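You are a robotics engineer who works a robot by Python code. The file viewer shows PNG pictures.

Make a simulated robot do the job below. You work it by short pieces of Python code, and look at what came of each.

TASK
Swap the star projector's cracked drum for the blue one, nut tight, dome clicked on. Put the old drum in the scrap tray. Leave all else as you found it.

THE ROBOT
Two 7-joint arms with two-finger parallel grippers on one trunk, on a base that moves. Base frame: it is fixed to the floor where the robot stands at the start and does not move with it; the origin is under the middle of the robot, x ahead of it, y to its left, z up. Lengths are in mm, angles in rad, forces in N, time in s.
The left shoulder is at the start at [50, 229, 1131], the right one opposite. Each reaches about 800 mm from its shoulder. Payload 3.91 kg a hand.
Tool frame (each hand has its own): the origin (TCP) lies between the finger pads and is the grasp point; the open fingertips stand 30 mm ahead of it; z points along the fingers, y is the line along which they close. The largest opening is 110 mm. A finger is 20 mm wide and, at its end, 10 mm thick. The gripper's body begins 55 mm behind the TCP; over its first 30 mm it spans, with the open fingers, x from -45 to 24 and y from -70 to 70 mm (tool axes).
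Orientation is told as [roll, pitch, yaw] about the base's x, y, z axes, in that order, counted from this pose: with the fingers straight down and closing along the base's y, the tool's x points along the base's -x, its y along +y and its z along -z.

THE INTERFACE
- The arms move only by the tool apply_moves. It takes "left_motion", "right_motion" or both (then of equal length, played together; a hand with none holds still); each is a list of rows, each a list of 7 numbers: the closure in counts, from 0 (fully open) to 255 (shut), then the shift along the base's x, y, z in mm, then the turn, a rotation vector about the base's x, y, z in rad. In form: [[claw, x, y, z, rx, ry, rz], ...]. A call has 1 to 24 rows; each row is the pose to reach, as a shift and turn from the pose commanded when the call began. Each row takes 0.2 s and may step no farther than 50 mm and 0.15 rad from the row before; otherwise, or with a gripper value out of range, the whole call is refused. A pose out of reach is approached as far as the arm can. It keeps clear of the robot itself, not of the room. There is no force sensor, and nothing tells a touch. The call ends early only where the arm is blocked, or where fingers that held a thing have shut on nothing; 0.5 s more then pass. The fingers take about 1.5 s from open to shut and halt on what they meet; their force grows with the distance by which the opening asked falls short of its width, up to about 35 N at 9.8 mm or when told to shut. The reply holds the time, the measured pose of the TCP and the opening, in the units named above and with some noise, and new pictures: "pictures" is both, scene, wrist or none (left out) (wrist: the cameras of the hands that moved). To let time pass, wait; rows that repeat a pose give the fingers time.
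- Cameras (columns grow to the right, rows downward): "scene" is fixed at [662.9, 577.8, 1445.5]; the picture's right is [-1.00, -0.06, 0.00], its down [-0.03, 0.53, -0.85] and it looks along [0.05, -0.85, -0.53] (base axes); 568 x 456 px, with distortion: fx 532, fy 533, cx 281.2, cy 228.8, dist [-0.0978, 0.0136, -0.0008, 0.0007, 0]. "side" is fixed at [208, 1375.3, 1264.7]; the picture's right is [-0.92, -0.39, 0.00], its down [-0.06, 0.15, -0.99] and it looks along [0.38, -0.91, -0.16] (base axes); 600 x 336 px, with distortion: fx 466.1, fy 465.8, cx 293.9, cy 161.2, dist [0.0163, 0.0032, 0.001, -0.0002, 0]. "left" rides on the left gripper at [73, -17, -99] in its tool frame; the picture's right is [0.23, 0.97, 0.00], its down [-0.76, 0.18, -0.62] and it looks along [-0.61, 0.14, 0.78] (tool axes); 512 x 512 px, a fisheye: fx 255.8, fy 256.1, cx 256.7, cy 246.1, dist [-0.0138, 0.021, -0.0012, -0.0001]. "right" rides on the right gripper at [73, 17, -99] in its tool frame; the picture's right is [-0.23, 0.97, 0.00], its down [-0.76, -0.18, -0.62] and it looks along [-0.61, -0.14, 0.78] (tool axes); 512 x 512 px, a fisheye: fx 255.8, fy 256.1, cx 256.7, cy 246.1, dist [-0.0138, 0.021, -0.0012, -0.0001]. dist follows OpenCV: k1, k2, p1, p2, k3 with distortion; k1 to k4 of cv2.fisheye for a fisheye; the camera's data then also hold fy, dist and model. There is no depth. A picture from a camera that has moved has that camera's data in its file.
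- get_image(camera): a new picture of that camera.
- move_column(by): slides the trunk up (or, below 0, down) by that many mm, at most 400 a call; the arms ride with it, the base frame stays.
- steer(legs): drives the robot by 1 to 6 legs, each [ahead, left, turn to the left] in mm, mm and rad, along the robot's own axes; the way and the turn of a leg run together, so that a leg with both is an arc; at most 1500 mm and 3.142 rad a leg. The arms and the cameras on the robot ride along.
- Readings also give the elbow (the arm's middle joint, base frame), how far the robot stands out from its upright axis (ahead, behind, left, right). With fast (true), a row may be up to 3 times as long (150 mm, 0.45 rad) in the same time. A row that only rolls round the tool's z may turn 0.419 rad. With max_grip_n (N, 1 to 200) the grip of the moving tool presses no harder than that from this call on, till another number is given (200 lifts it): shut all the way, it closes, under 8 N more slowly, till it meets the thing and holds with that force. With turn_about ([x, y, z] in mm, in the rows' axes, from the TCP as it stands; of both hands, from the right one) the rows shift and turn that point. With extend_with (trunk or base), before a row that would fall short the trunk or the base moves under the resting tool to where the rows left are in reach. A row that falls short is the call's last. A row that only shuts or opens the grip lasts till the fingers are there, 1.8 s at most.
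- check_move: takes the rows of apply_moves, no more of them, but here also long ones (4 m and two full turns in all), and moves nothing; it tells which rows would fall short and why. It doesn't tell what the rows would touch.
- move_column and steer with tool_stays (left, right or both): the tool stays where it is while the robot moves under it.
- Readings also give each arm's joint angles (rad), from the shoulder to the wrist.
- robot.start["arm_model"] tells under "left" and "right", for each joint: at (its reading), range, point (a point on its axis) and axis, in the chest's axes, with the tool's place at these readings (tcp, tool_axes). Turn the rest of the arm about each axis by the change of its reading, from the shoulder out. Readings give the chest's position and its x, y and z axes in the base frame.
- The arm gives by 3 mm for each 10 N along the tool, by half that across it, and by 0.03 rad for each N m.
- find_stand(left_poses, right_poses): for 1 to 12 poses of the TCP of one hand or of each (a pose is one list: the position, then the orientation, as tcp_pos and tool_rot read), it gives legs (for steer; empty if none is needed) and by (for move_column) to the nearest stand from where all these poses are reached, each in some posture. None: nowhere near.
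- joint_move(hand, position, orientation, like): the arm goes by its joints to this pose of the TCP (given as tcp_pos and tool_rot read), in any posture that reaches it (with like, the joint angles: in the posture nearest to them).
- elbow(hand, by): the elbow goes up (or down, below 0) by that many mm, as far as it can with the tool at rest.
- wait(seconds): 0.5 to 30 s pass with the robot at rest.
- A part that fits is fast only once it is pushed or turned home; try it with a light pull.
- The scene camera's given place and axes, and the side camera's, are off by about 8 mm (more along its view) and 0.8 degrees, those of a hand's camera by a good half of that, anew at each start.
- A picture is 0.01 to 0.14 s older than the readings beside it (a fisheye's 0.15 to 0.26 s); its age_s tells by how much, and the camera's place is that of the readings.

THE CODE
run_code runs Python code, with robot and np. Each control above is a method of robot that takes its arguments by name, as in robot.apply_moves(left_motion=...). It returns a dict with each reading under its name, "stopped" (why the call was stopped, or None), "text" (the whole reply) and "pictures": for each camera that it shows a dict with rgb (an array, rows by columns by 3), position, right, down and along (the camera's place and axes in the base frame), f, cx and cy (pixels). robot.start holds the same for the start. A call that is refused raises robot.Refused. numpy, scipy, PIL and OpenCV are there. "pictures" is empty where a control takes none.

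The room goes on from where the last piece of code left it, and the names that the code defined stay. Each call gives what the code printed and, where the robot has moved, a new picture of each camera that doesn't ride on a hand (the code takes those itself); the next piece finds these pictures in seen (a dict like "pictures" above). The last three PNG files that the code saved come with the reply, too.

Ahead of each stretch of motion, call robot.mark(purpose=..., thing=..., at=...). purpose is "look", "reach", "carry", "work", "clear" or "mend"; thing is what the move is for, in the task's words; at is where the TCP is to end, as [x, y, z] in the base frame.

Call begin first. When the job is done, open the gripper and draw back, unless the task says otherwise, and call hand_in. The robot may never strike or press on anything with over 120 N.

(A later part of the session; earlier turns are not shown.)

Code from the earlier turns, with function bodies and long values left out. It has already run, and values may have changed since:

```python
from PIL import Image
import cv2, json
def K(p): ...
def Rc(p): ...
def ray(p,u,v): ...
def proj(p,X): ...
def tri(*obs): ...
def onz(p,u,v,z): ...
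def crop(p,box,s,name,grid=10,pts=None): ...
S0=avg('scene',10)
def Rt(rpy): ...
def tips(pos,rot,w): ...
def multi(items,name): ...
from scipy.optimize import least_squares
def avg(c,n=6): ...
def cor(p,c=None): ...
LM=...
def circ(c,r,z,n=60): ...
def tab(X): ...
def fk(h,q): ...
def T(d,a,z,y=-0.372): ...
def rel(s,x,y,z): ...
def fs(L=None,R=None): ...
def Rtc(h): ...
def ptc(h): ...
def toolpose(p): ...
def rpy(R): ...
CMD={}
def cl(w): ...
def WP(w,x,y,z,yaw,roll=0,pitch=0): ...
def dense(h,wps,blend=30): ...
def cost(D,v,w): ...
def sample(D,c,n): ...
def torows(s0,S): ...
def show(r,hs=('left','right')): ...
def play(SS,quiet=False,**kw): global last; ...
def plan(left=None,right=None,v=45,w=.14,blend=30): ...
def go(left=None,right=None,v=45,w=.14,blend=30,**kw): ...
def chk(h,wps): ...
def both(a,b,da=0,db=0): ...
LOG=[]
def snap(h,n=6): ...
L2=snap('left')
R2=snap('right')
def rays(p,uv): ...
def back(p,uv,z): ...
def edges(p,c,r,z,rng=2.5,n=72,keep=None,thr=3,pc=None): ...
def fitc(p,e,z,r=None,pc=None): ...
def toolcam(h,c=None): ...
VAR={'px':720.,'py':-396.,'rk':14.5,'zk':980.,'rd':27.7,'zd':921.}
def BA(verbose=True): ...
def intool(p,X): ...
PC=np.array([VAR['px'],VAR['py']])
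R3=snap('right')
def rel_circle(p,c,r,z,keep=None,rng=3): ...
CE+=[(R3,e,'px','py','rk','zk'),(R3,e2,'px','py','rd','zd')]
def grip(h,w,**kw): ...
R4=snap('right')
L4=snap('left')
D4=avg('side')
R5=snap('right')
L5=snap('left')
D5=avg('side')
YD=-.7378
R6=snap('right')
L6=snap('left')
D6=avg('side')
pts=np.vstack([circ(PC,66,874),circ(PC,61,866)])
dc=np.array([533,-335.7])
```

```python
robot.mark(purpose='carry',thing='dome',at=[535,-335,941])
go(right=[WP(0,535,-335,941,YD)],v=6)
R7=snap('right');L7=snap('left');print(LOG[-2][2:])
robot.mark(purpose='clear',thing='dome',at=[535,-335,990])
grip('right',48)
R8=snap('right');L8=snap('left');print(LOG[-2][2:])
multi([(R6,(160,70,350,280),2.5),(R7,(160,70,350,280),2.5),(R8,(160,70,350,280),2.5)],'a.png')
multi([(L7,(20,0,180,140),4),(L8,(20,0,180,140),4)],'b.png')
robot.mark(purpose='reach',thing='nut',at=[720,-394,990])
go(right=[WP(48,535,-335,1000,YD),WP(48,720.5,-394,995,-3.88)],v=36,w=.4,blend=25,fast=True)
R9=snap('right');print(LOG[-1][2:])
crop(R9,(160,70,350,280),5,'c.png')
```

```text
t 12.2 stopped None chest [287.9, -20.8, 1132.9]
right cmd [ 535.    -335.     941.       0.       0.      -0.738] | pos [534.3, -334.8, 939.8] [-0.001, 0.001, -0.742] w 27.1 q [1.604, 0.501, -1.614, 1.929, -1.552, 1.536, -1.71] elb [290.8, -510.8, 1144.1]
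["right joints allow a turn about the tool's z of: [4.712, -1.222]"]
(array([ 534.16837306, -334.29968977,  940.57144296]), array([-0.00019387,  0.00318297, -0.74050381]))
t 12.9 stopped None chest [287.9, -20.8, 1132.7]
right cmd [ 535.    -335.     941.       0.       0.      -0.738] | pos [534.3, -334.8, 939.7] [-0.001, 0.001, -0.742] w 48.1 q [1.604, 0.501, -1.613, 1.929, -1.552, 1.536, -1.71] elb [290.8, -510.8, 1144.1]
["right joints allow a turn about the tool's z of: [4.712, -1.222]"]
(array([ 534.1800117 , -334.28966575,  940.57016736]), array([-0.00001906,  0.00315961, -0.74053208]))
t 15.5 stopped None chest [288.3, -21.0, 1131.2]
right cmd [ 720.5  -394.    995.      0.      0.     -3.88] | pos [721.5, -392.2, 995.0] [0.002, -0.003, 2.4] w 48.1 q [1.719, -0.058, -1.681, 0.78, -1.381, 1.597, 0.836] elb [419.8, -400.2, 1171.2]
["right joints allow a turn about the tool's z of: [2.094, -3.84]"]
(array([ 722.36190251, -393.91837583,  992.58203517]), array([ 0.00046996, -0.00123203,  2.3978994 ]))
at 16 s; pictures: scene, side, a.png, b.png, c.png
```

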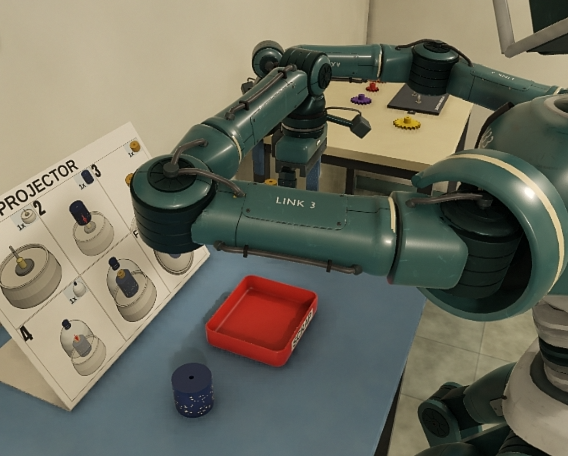

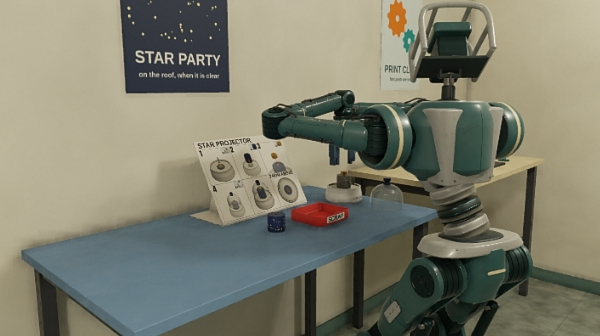

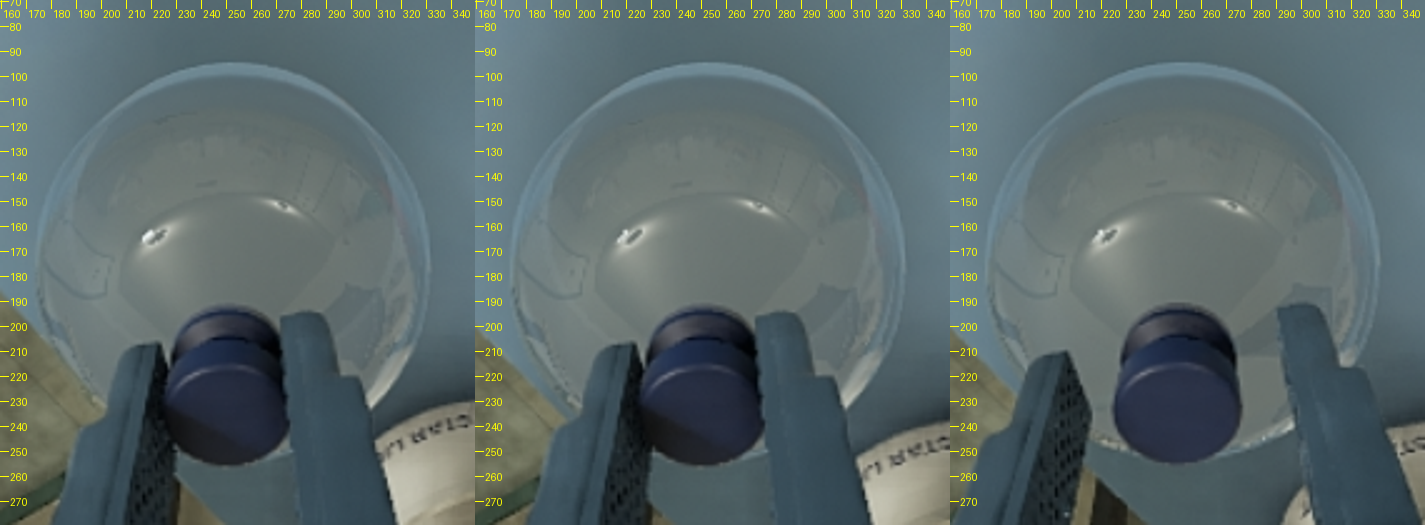

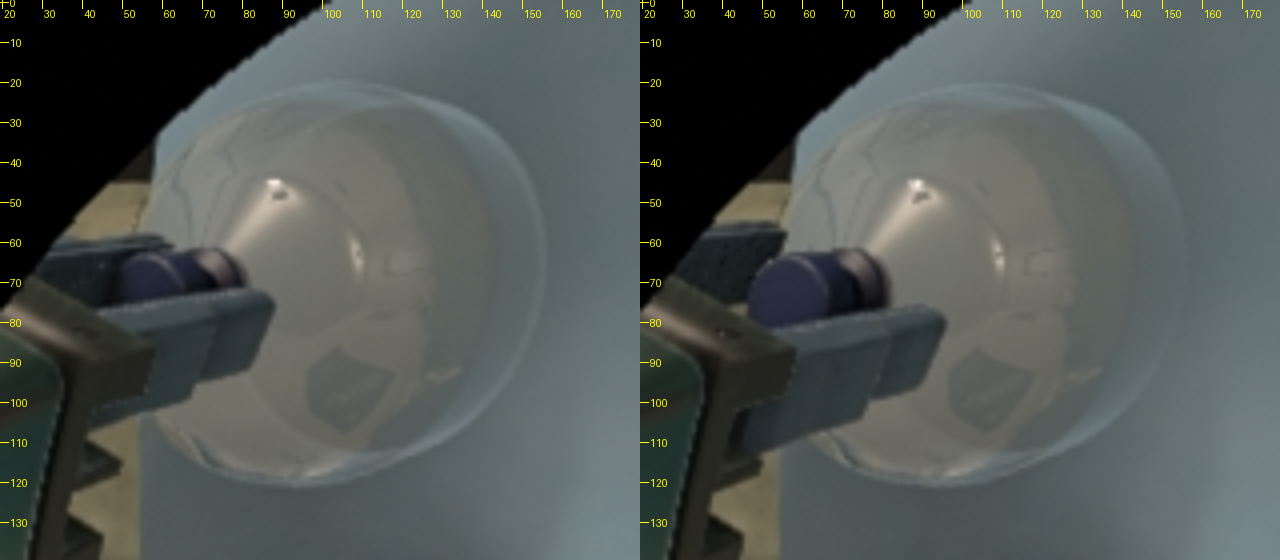

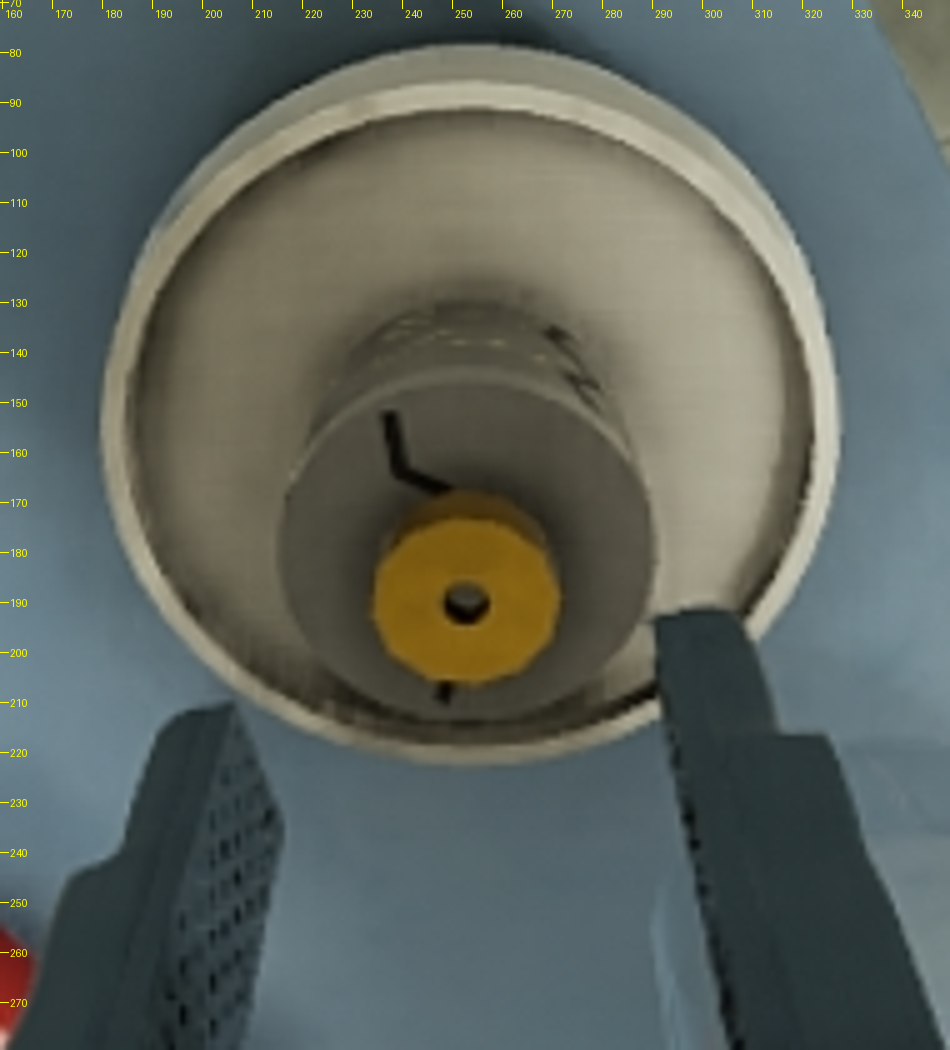

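```python
def clean(p,e,z,tol=.45):
    f=fitc(p,e,z);d=np.linalg.norm(back(cor(p),e,z)[:,:2]-f[:2],axis=1)-f[2];return e[abs(d)<tol]
CE[:]=[(p,clean(p,e,VAR[z]),a,b,r,z) for p,e,a,b,r,z in CE]
_tanh=np.tanh
class _NP:
    def __getattr__(s,k): return (lambda x:x) if k=='tanh' else getattr(__import__('numpy'),k)
import types
_BA=BA
def BA(verbose=True):
    g=dict(globals());g['np']=_NP();return types.FunctionType(_BA.__code__,g)(verbose)
PC=np.array([VAR['px'],VAR['py']])
en,f=rel_circle(R9,PC,13.3,931.8,rng=7)
ed_,f2=rel_circle(R9,f[:2],27.7,918.7,keep=lambda u,v:172<v<208)
er,f3=rel_circle(R9,f[:2],66,874,keep=lambda u,v:v>160 and not(u>288 and v>188))
ei,f4=rel_circle(R9,f[:2],61.5,874,keep=lambda u,v: not(u>286 and v>188),rng=2)
VAR.update(rn=13.3,ri=61.5,zr=874.)
CE+=[(R9,en,'px','py','rn','zn'),(R9,clean(R9,ed_,918.7),'px','py','rd','zd'),(R9,clean(R9,ei,874),'px','py','ri','zr')]
W=BA();print(intool(R9,[VAR['px'],VAR['py'],VAR['zn']]))
def flats(p,c,z,r=13.3,keep=None):
    e=edges(p,c,r,z,rng=2,n=180,keep=keep);f=fitc(p,e,z);X=back(cor(p),e,z)[:,:2]-f[:2];a=np.arctan2(X[:,1],X[:,0]);d=np.linalg.norm(X,axis=1)-f[2]
    for k in(8,10,12,14,16):
        c_=np.mean(d*np.exp(1j*k*a))*2;print(k,round(abs(c_),3),'flat normal at',round((np.angle(c_)+np.pi)/k,3),end=' | ')
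    print()
flats(R9,f[:2],931.8)
crop(R9,(160,70,350,280),5,'c.png',pts=np.r_[en,ed_,er,ei])
```

```text
fit [ 722.3  -395.18   12.7     0.14   72.  ] in tool [ 0.88  0.94 60.78] base [ -0.06  -1.26 -60.78]
fit [ 722.74 -395.67   27.77    0.11   28.  ] in tool [ 1.56  1.   73.88] base [  0.38  -1.75 -73.88]
fit [ 723.13 -396.3    66.59    0.1    30.  ] in tool [  2.32   1.18 118.58] base [   0.77   -2.38 -118.58]
fit [ 722.88 -396.     61.95    0.1    66.  ] in tool [  1.94   1.13 118.58] base [   0.52   -2.08 -118.58]
kt left [ 0.2 -0.2]; kt left [-0.1  0. ]; kt left [-0.3  0.5]; kt left [ 0.3 -0.3]; kt right [0.1 1.1]; kt right [-0.  0.]; kt right [-0.4 -0.6]; kt right [-0.1 -0.3]; kt right [-0.3 -0.9]; kt right [1.2 0.3]; kt right [-1.5 -0.5]; kw scene [ 0.4 -0.4]; kw scene [-0.7 -0.6]; kw side [ 0.2 -0.1]; kw side [ 0.1 -0.4]; kw side [ 0.1 -0. ]; kw right [1.2 1.2]; 
 tc [ 348.8 -370.9  815. ] scene [-0.4  0.6] side [0.1 0.2] left [-1.  -0.1] right [0.1 0. ] right [-0.  -0.3] 
 yc [ 286.4 -670.1  843.5] scene [ 0. -0.] side [-0.  -0.1] right [-0.1  0.1] right [ 0.2 -0.7] 
 ygear [ 342.9 -962.7  867.5] scene [ 0.1 -0.2] side [-0.1  0.3] right [ 0.3 -0.2] right [-0.2  0.3] 
 pgear [  466.  -1170.8   865.8] scene [ 0.2 -0.2] side [-0.3  0. ] right [ 0.2 -0.3] right [-0.   0.2] 
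 blue [801.7  80.3 868.9] scene [0.2 0.2] side [ 0.  -0.1] left [-0.   0.1] 
 card1 [ 836.7 -286.3  818. ] scene [0.2 0.7] side [-0.2  0.1] left [0.1 0.5] right [-0.2 -0.6] right [-0.3  1.1] 
 card2 [ 979.  -336.9 1079.7] scene [ 0.  -0.5] side [-0.2 -0.1] right [-0.1 -0.3] 
 card3 [976.3 112.1 818.8] scene [ 0. -0.] side [-0.1 -0. ] 
 tfar [ 956.2 -609.2  808.6] scene [-0.3 -0.2] side [0.8 0.3] right [ 0.1 -0.1] 
ax scene zk [0.1 0.1]
ax side zk [-0.1 -0. ]
ax left zk [ 0.4 -0.5]
ax left zk [ 0.2 -0.3]
ax scene zn [-0.   0.2]
ax side zn [ 0.  -0.2]
ax left zn [0. 0.]
ax left zn [-0.1  0. ]
ce right rk zk 27 0.02 0.11
ce right rd zd 28 0.06 0.13
ce right rk zk 41 -0.02 0.18
ce right rd zd 26 -0.1 0.23
ce right rn zn 72 0.0 0.21
ce right rd zd 27 0.05 0.14
ce right ri zr 64 0.0 0.1
 scene [ 7.6242  5.9027 -1.6027 -0.0106  0.0108 -0.0014]
 side [ 3.8752 -9.1131 -7.2037 -0.0023  0.0034  0.001 ]
 left [ 0.3374  0.9812 -3.7695  0.005   0.      0.0039]
 right [ 2.929  -4.4467 -1.7628 -0.0045  0.0047 -0.0039]
 {'px': (720.97, 0.47), 'py': (-395.06, 0.5), 'rk': (13.68, 0.13), 'zk': (976.62, 0.76), 'rd': (27.92, 0.18), 'zd': (916.61, 1.1), 'zn': (930.5, 0.89), 'rn': (12.78, 0.1), 'ri': (63.09, 0.48), 'zr': (869.58, 1.68)}
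[ 0.47123087  0.8639912  61.64812114]
8 0.086 flat normal at 0.63 | 10 0.025 flat normal at 0.396 | 12 0.144 flat normal at 0.461 | 14 0.021 flat normal at 0.315 | 16 0.044 flat normal at 0.272 |
at 16 s; pictures: c.png
```

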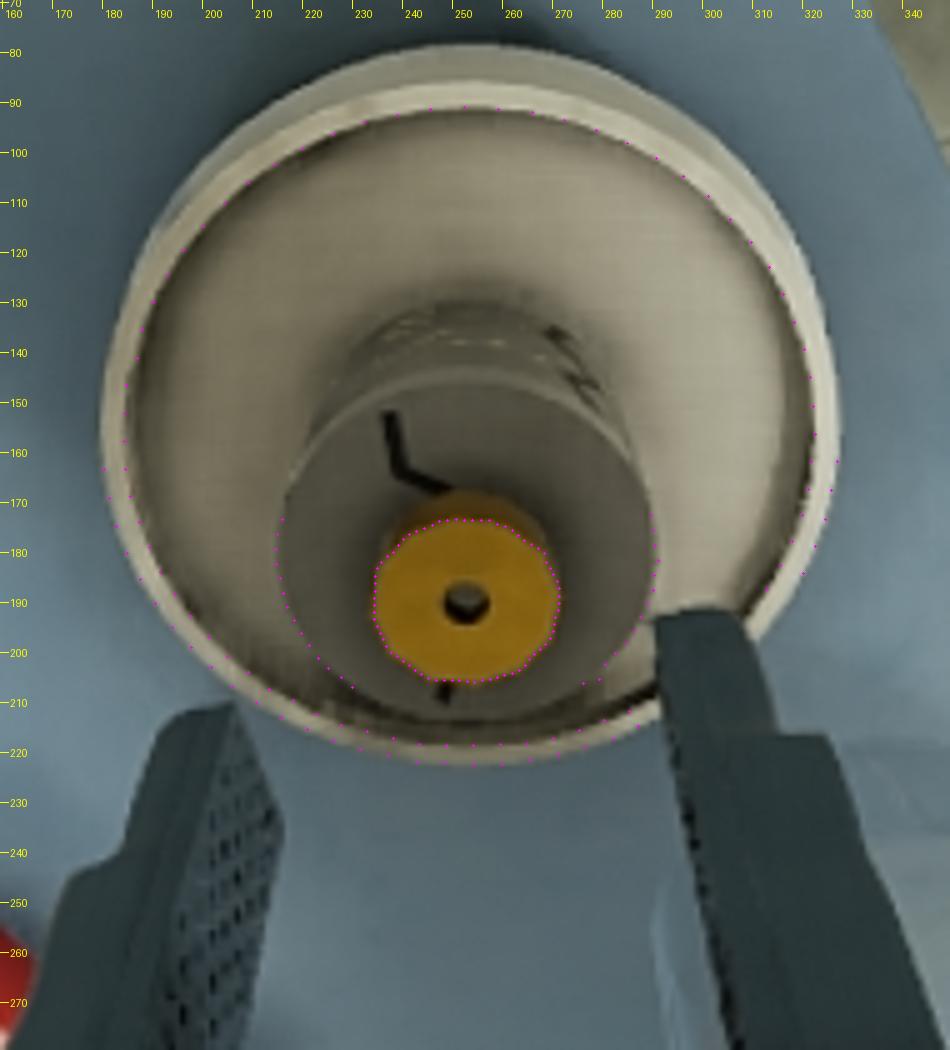

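```python
PC=np.array([VAR['px'],VAR['py']])
robot.mark(purpose='reach',thing='nut',at=[721,-395,952])
go(right=[WP(36,720.8,-395,953,-5.818)],v=36,w=.38,fast=True)
R10=snap('right');L10=snap('left');print(LOG[-2][2:])
def fit3(p,e,r,z0,pc=None):
    pc=pc or cor(p)
    f=lambda x:np.linalg.norm(back(pc,e,x[2])[:,:2]-x[:2],axis=1)-r
    s=least_squares(f,np.r_[back(pc,e,z0)[:,:2].mean(0),z0],loss='cauchy',f_scale=.3);return s.x
def tl(p,X): t,R=p['meas'];return (R.T@(np.array(X)-t)).round(2)
en,f=rel_circle(R10,PC,12.8,930.5,rng=6)
X=fit3(R10,en,12.78,930.5);print(X,tl(R10,X));flats(R10,f[:2],930.5,12.8)
crop(R10,(170,100,340,280),5,'a.png',pts=en)
crop(L10,(30,145,160,290),6,'b.png')
```

```text
t 17.4 stopped None chest [288.2, -21.0, 1131.6]
right cmd [ 720.8   -395.     953.       0.       0.      -5.818] | pos [721.1, -394.4, 952.2] [-0.002, -0.002, 0.463] w 35.3 q [1.703, -0.054, -1.833, 0.81, -1.29, 1.471, 2.775] elb [417.9, -402.8, 1166.6]
["right joints allow a turn about the tool's z of: [0.175, -5.76]"]
(array([ 721.37337912, -395.38785542,  952.52606234]), array([-0.00092263,  0.00122931,  0.46099764]))
fit [ 722.45 -394.64   13.03    0.12   70.  ] in tool [-1.32  0.21 22.02] base [  1.08   0.75 -22.03]
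[ 720.84594025 -394.98744494  932.92097963] [ 0.27  0.61 19.6 ]
8 0.039 flat normal at 0.171 | 10 0.016 flat normal at 0.474 | 12 0.175 flat normal at 0.471 | 14 0.006 flat normal at 0.188 | 16 0.015 flat normal at 0.122 |
at 17 s; pictures: scene, side, a.png, b.png
```

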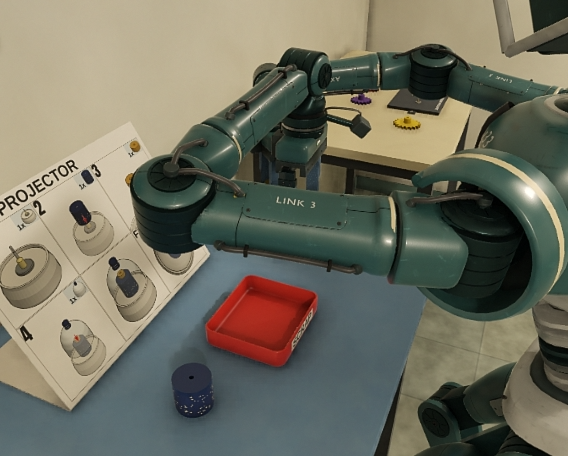

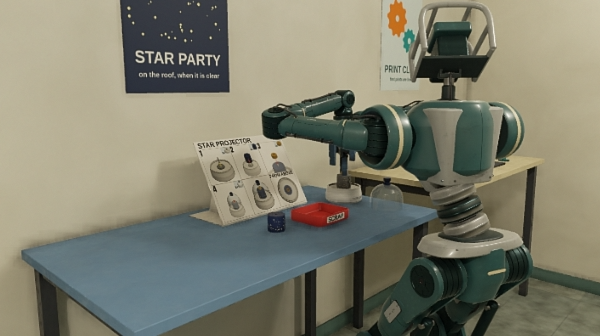

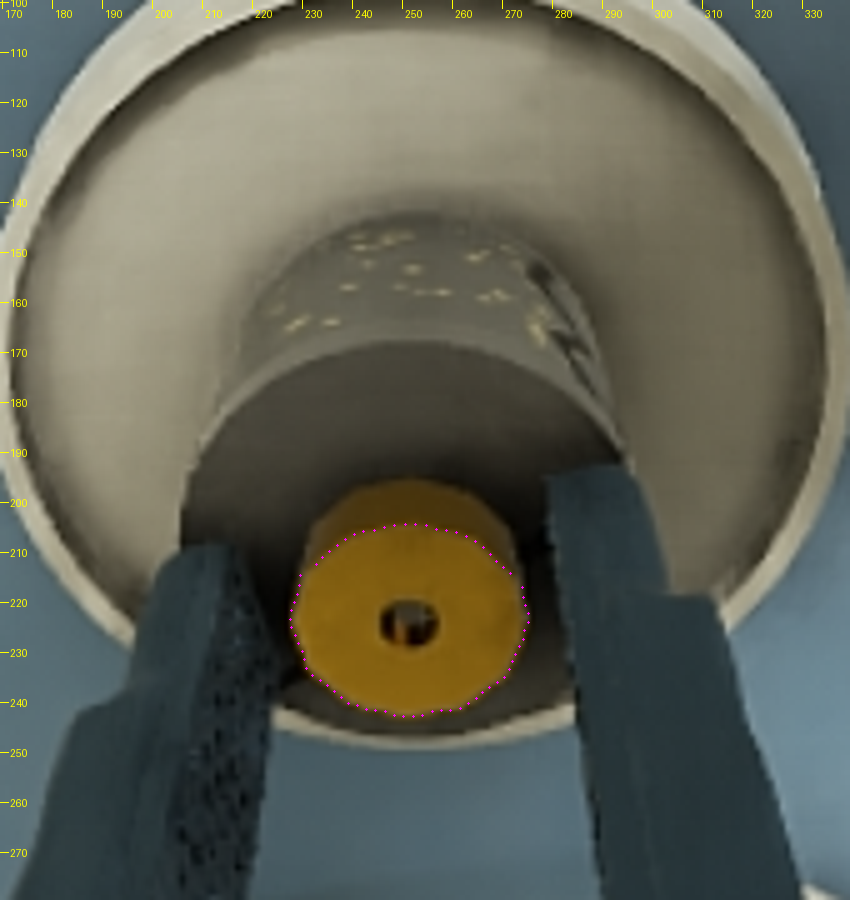

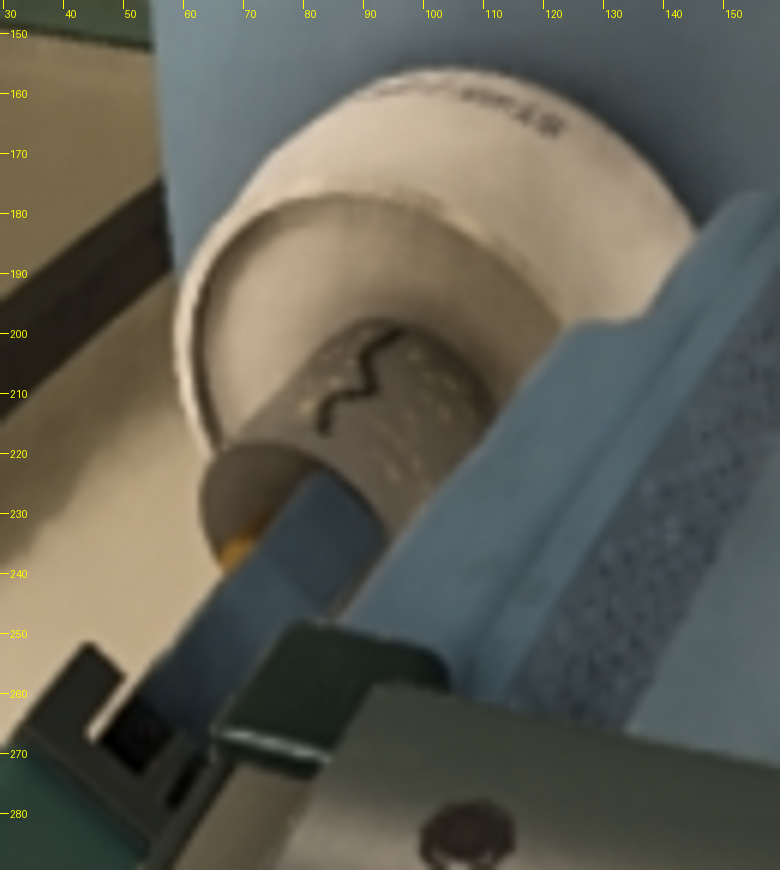

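```python
CE.append((R10,en,'px','py','rn','zn'))
robot.mark(purpose='work',thing='nut',at=[721,-395,953])
grip('right',0)
R11=snap('right');L11=snap('left');print(LOG[-2][2:])
go(right=[WP(0,720.8,-395,953,-4.25)],w=.35)
R12=snap('right');L12=snap('left');print(LOG[-2][2:])
def parts(p,zn=931.5,show_=True):
    t,R=p['meas'];o={}
    en=edges(p,t[:2],12.85,zn,rng=6);X=fit3(p,en,12.85,zn);en=edges(p,X[:2],12.85,X[2],rng=2);o['nut']=fit3(p,en,12.85,zn)
    ei=edges(p,PC,63.1,869.6,rng=3,n=144,keep=lambda u,v:v<205);X=fit3(p,ei,63.1,869.6);ei=edges(p,X[:2],63.1,X[2],rng=1.5,n=144,keep=lambda u,v:v<205);o['rim']=fit3(p,ei,63.1,869.6)
    print({k:(v.round(2),tl(p,v)) for k,v in o.items()});return np.r_[en,ei]
es=[parts(p) for p in(R10,R11,R12)]
multi([(R11,(160,80,345,270),3.7,dict(pts=es[1])),(R12,(160,80,345,270),3.7,dict(pts=es[2]))],'a.png')
multi([(L11,(30,145,160,290),5),(L12,(30,145,160,290),5)],'b.png')
```

```text
t 18.1 stopped None chest [288.1, -20.8, 1131.6]
right cmd [ 720.8   -395.     953.       0.       0.      -5.818] | pos [721.2, -392.4, 952.4] [0.0, -0.002, 0.463] w 24.9 q [1.703, -0.054, -1.833, 0.812, -1.288, 1.471, 2.775] elb [417.9, -402.8, 1166.6]
["right joints allow a turn about the tool's z of: [0.175, -5.76]"]
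(array([ 721.89499591, -393.44765296,  951.01021938]), array([0.00056057, 0.00110036, 0.46241272]))
t 19.7 stopped None chest [287.8, -20.6, 1131.6]
right cmd [ 720.8  -395.    953.      0.      0.     -4.25] | pos [719.0, -393.6, 952.4] [0.004, -0.007, 2.032] w 23.3 q [1.67, -0.044, -1.754, 0.813, -1.363, 1.51, 1.213] elb [421.0, -407.0, 1157.0]
["right joints allow a turn about the tool's z of: [1.745, -4.189]"]
(array([ 720.60418008, -394.20290208,  951.56002722]), array([ 0.00239273, -0.00546497,  2.03309315]))
{'nut': (array([ 721.23, -394.91,  932.35]), array([-0.11,  0.52, 20.18])), 'rim': (array([ 721.18, -394.9 ,  872.44]), array([-0.14,  0.59, 80.08]))}
{'nut': (array([ 722.71, -393.64,  930.46]), array([-0.66, -0.55, 20.55])), 'rim': (array([ 722.04, -393.68,  871.64]), array([-0.11, -0.32, 79.37]))}
{'nut': (array([ 720.32, -392.61,  930.78]), array([-1.44, -0.51, 20.79])), 'rim': (array([ 720.44, -393.54,  872.02]), array([-0.23, -0.34, 79.54]))}
at 20 s; pictures: scene, side, a.png, b.png
```

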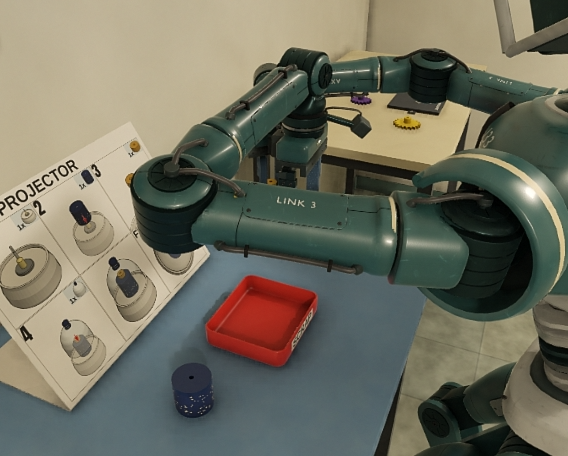

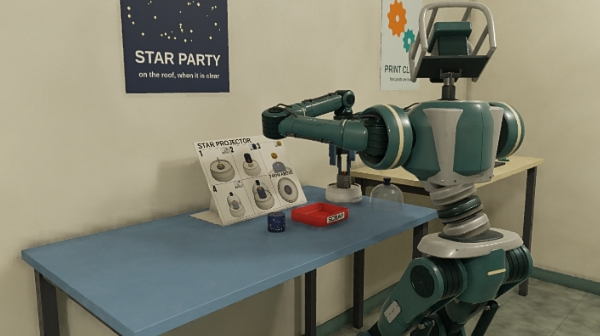

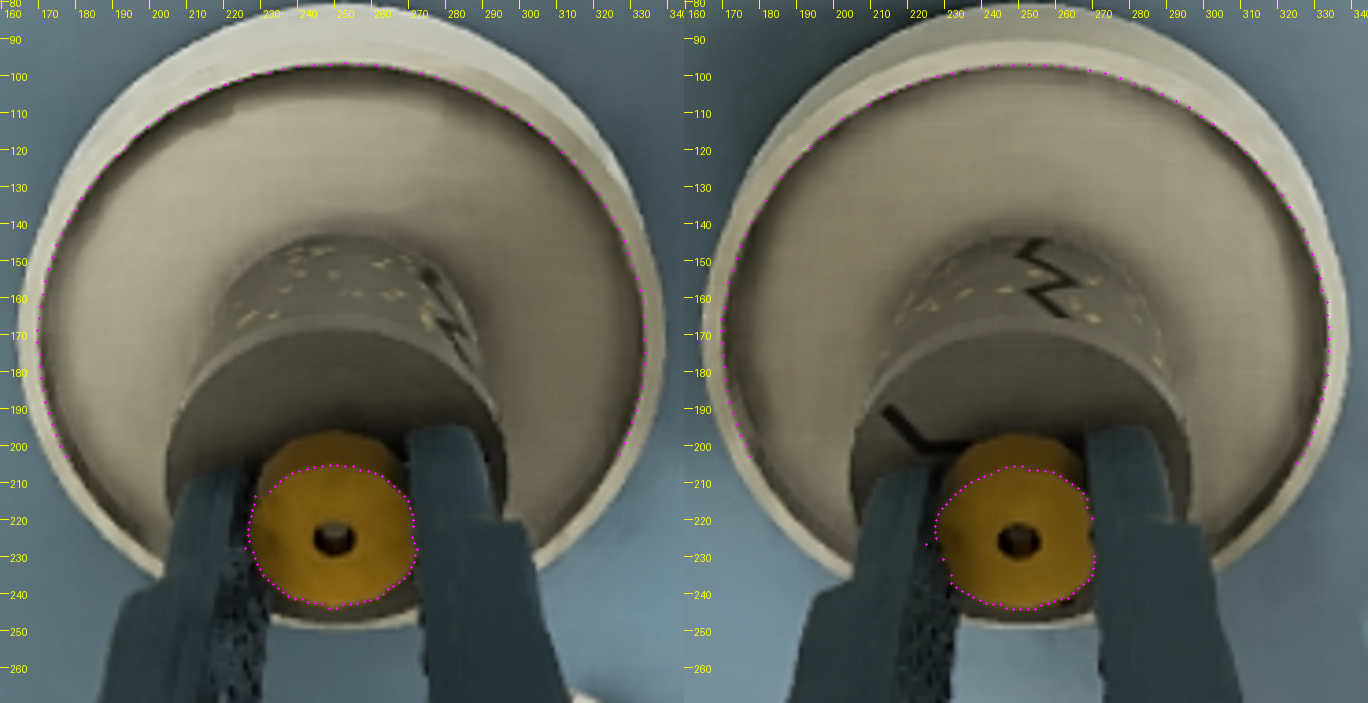

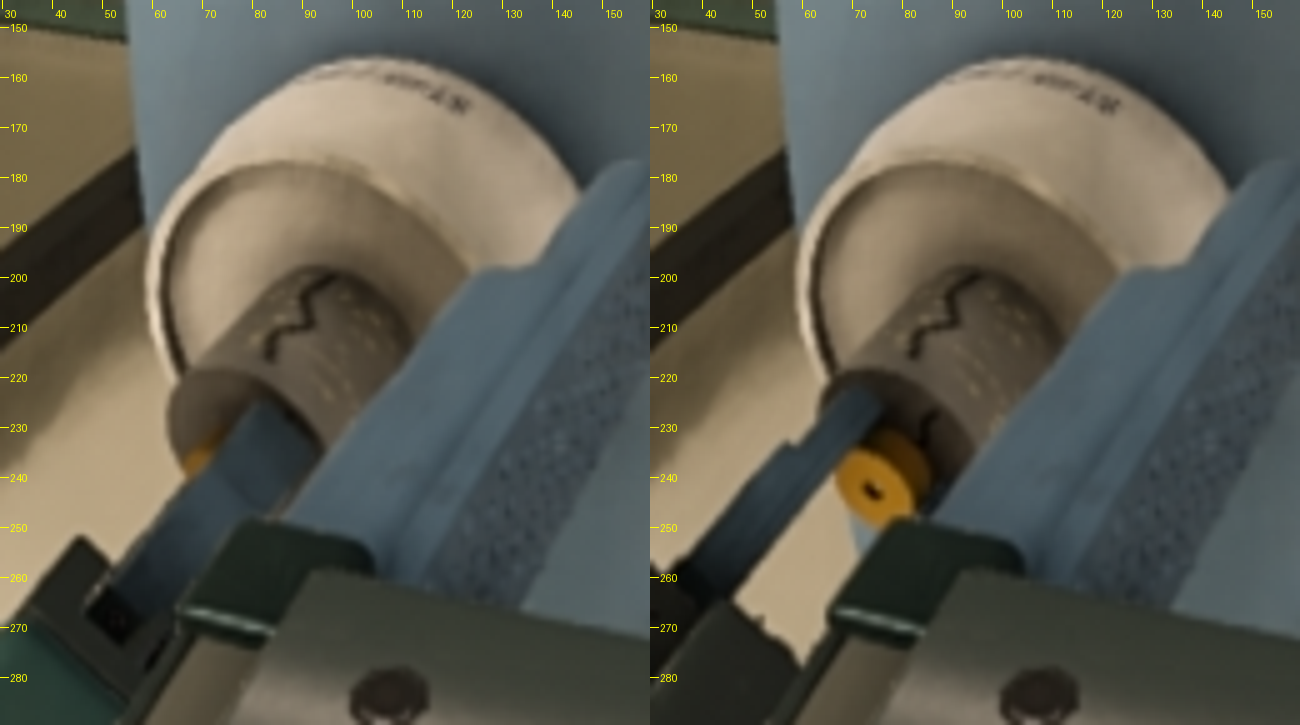

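```python
go(right=[WP(0,720.6,-394.4,953.6,-0.15)],w=.38,fast=True)
R13=snap('right');L13=snap('left');print(LOG[-2][2:])
e=parts(R13)
multi([(p,(220,185,280,255),7) for p in (R11,R12,R13)],'a.png')
multi([(p,(50,205,105,260),8) for p in (L6,L12,L13)],'b.png')
multi([(R13,(160,80,345,270),3.7),(L13,(30,145,160,290),5)],'c.png')
```

```text
t 22.5 stopped None chest [288.1, -21.3, 1131.6]
right cmd [ 720.6  -394.4   953.6     0.      0.     -0.15] | pos [719.6, -394.2, 952.5] [-0.002, 0.0, -0.154] w 23.3 q [1.621, -0.042, -1.634, 0.808, -1.492, 1.562, -2.88] elb [419.6, -405.8, 1144.9]
["right joints allow a turn about the tool's z of: [5.934, 0.0]"]
(array([ 720.60483732, -394.7748194 ,  952.16552548]), array([-0.00301327,  0.00255442, -0.15143739]))
{'nut': (array([ 721.53, -395.49,  931.77]), array([-1.08, -0.51, 20.39])), 'rim': (array([ 720.93, -395.29,  871.86]), array([-0.6 , -0.22, 80.3 ]))}
at 22 s; pictures: scene, side, a.png, b.png, c.png
```

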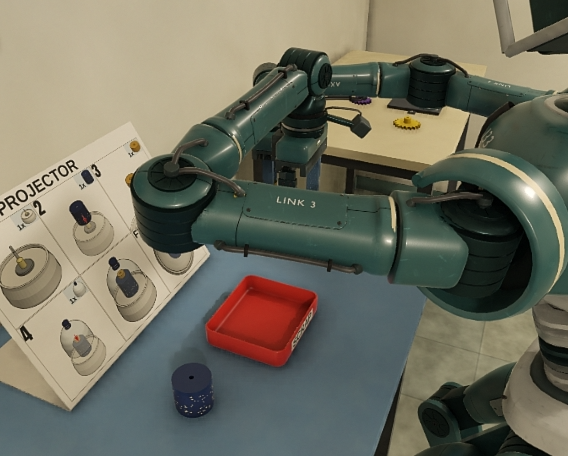

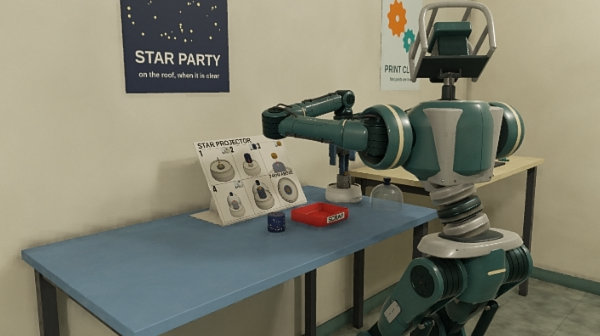

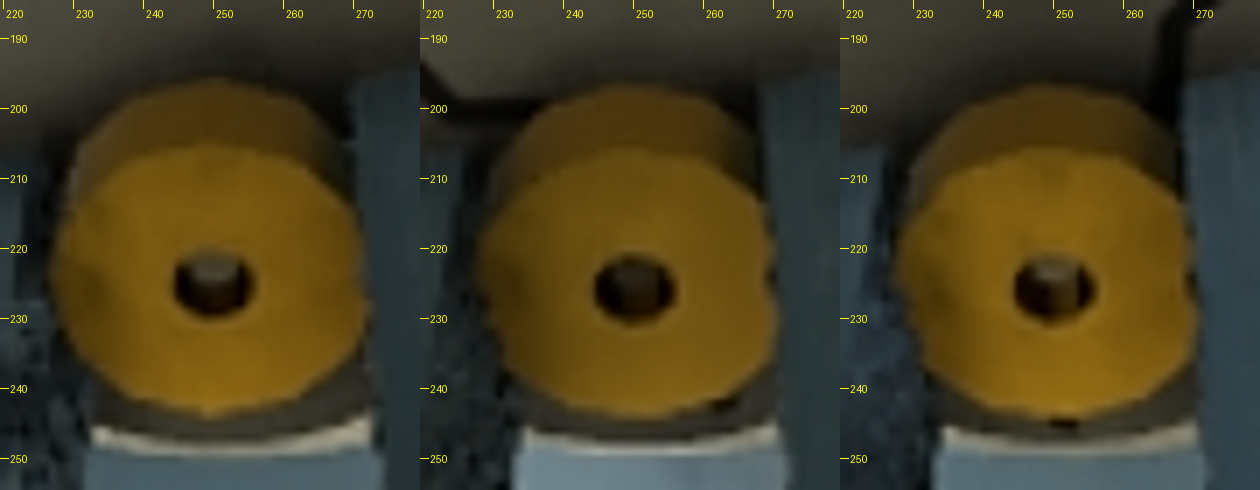

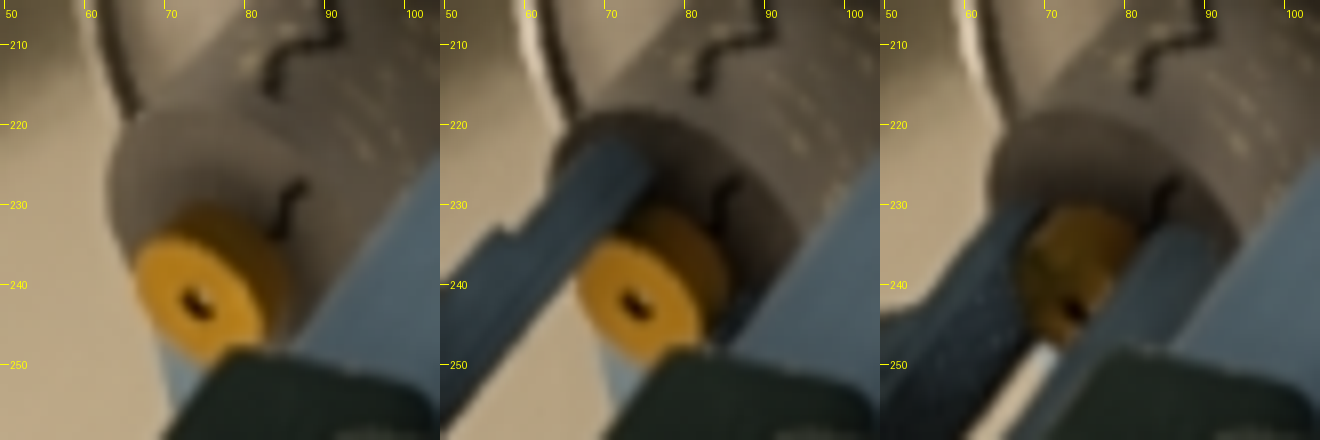

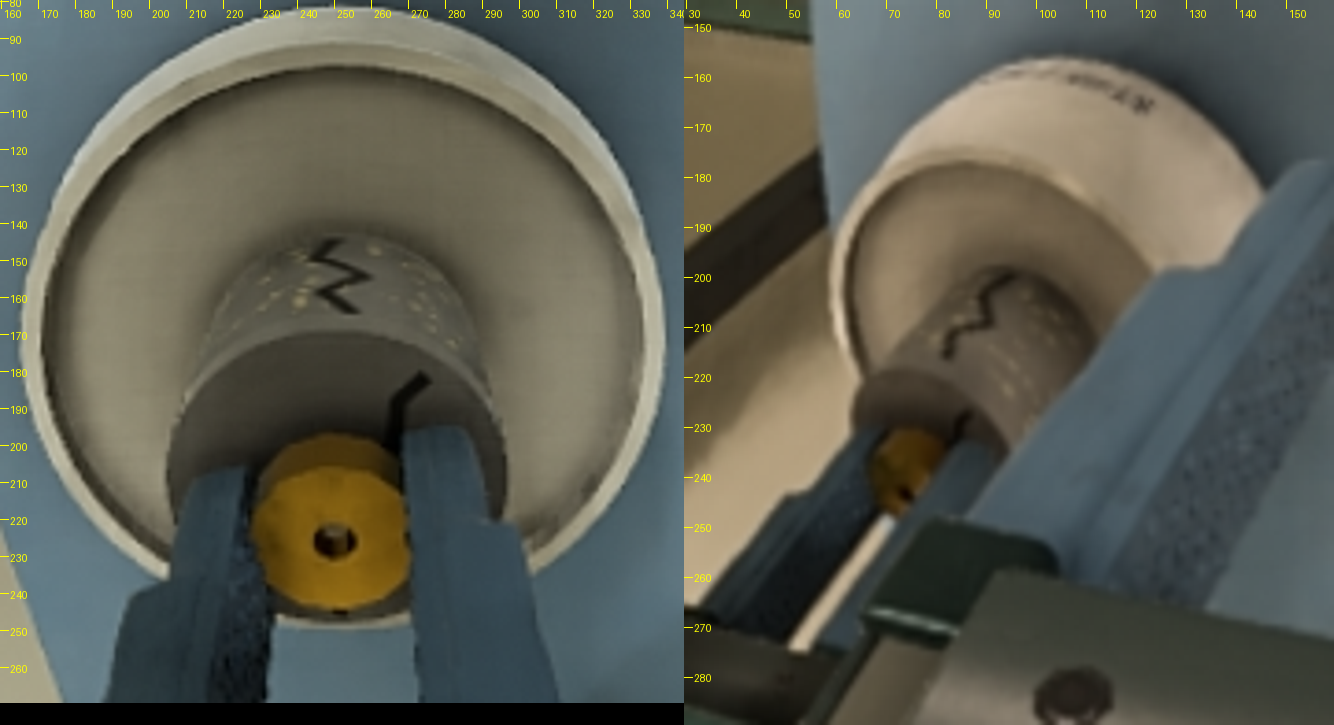

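```python
def cardview(p,s=2.5):
    c1,c2,c3=W['card1'],W['card2'],W['card3'];ex=c1-c3;ey=c1-c2;w=int(np.linalg.norm(ex)*s);h=int(np.linalg.norm(ey)*s)
    o=c2-ex;U,V=np.meshgrid(np.arange(w)/w,np.arange(h)/h);X=o+U[...,None]*ex+V[...,None]*ey
    uv=proj(cor(p),X.reshape(-1,3)).reshape(h,w,2).astype(np.float32);return cv2.remap(p['rgb'],uv[...,0],uv[...,1],cv2.INTER_CUBIC)
Image.fromarray(cardview(S0)).save('a.png')
Image.fromarray(np.hstack([cardview(p,2.5)[:450,650:] for p in(R2,R3,R5)])).save('b.png')
def gam(p,g=.55): return (255*(p['rgb']/255.)**g).astype(np.uint8)
multi([(gam(p),(238,213,262,237),15) for p in (R10,R11,R12,R13)],'c.png')
```

```text
at 22 s; pictures: a.png, b.png, c.png
```

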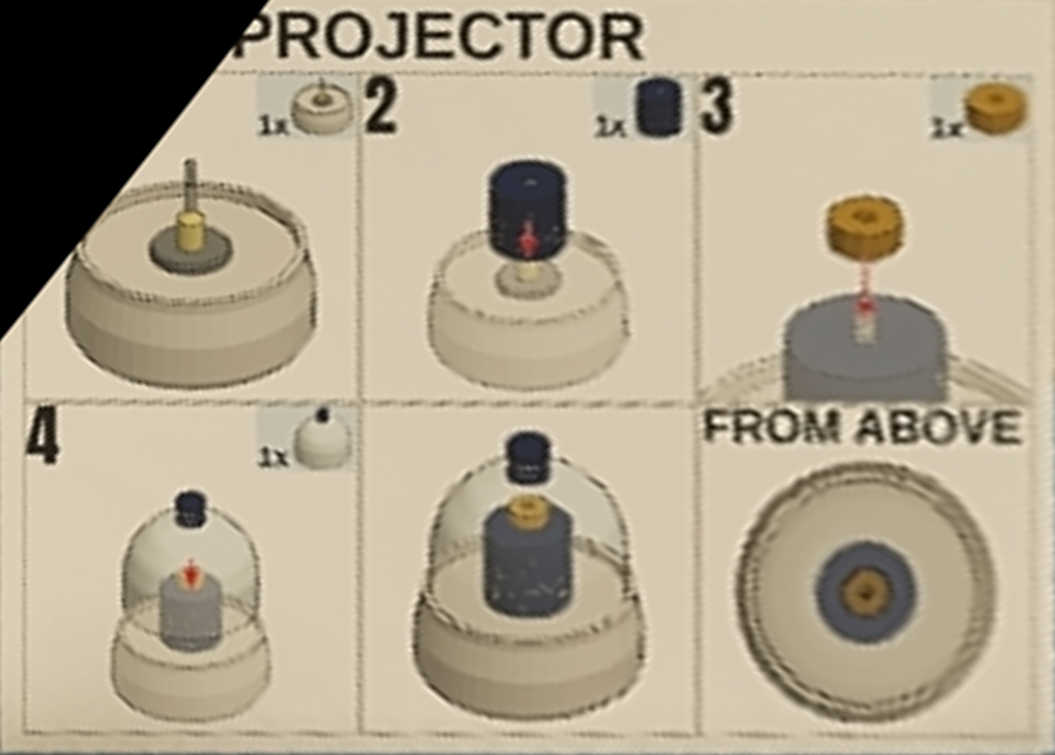

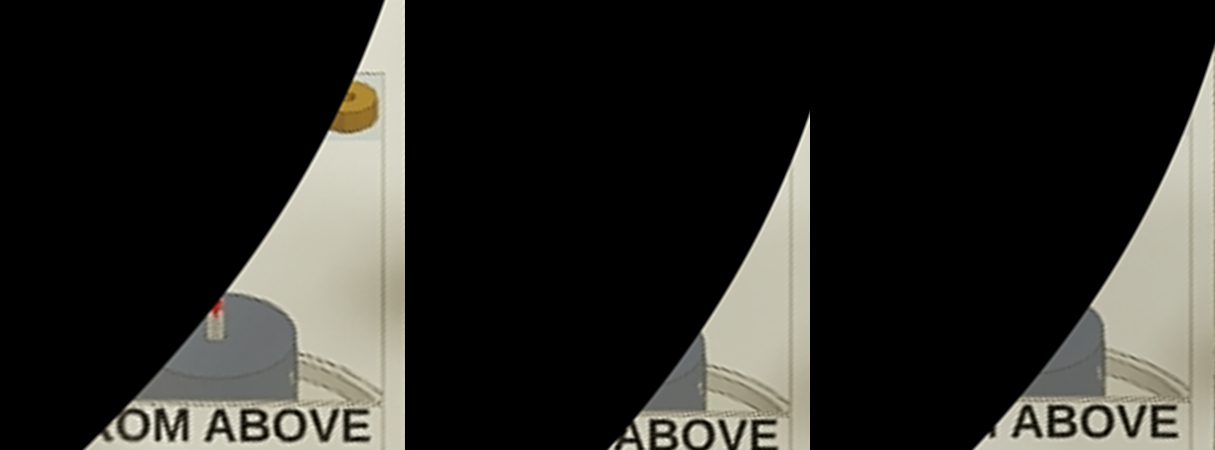

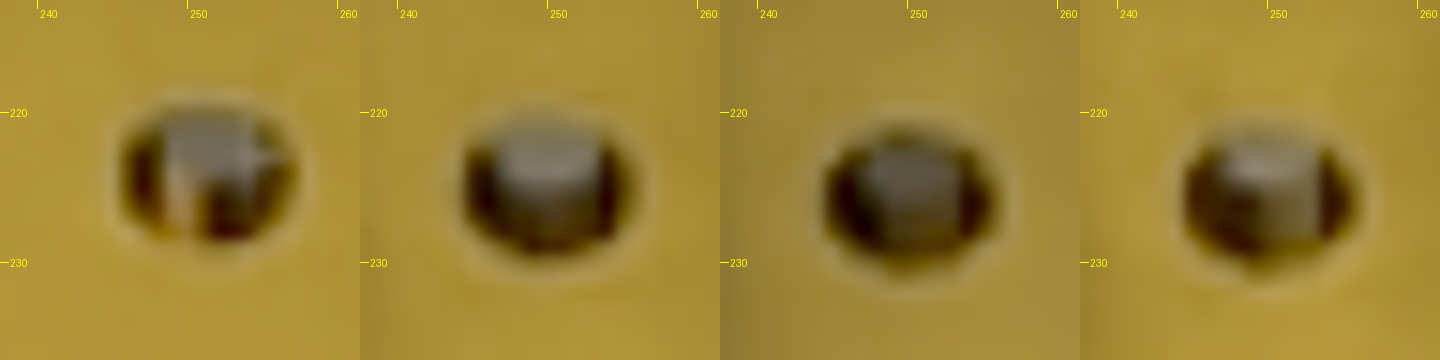

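```python
robot.mark(purpose='work',thing='nut',at=[721,-394,957])
go(right=[WP(0,720.6,-394.4,957,-0.15)],v=3)
R14=snap('right');L14=snap('left');print(LOG[-2][2:])
e=parts(R14)
multi([(gam(p),(238,213,262,237),15) for p in (R11,R13,R14)],'a.png')
multi([(p,(40,150,150,260),6) for p in (L13,L14)],'b.png')
multi([(p,(160,80,345,270),3.7) for p in(R13,R14)],'c.png')
```

```text
t 23.0 stopped None chest [288.5, -20.5, 1131.1]
right cmd [ 720.6  -394.4   957.      0.      0.     -0.15] | pos [719.6, -394.2, 952.5] [-0.002, 0.0, -0.152] w 23.3 q [1.621, -0.038, -1.632, 0.817, -1.492, 1.562, -2.876] elb [416.4, -405.5, 1143.5]
["right joints allow a turn about the tool's z of: [5.934, 0.0]"]
(array([ 720.53038883, -394.82549657,  952.26943596]), array([-0.00301843,  0.00250189, -0.15070726]))
{'nut': (array([ 721.51, -395.5 ,  931.81]), array([-1.12, -0.46, 20.46])), 'rim': (array([ 720.88, -395.33,  871.97]), array([-0.62, -0.2 , 80.3 ]))}
at 23 s; pictures: scene, side, a.png, b.png, c.png
```

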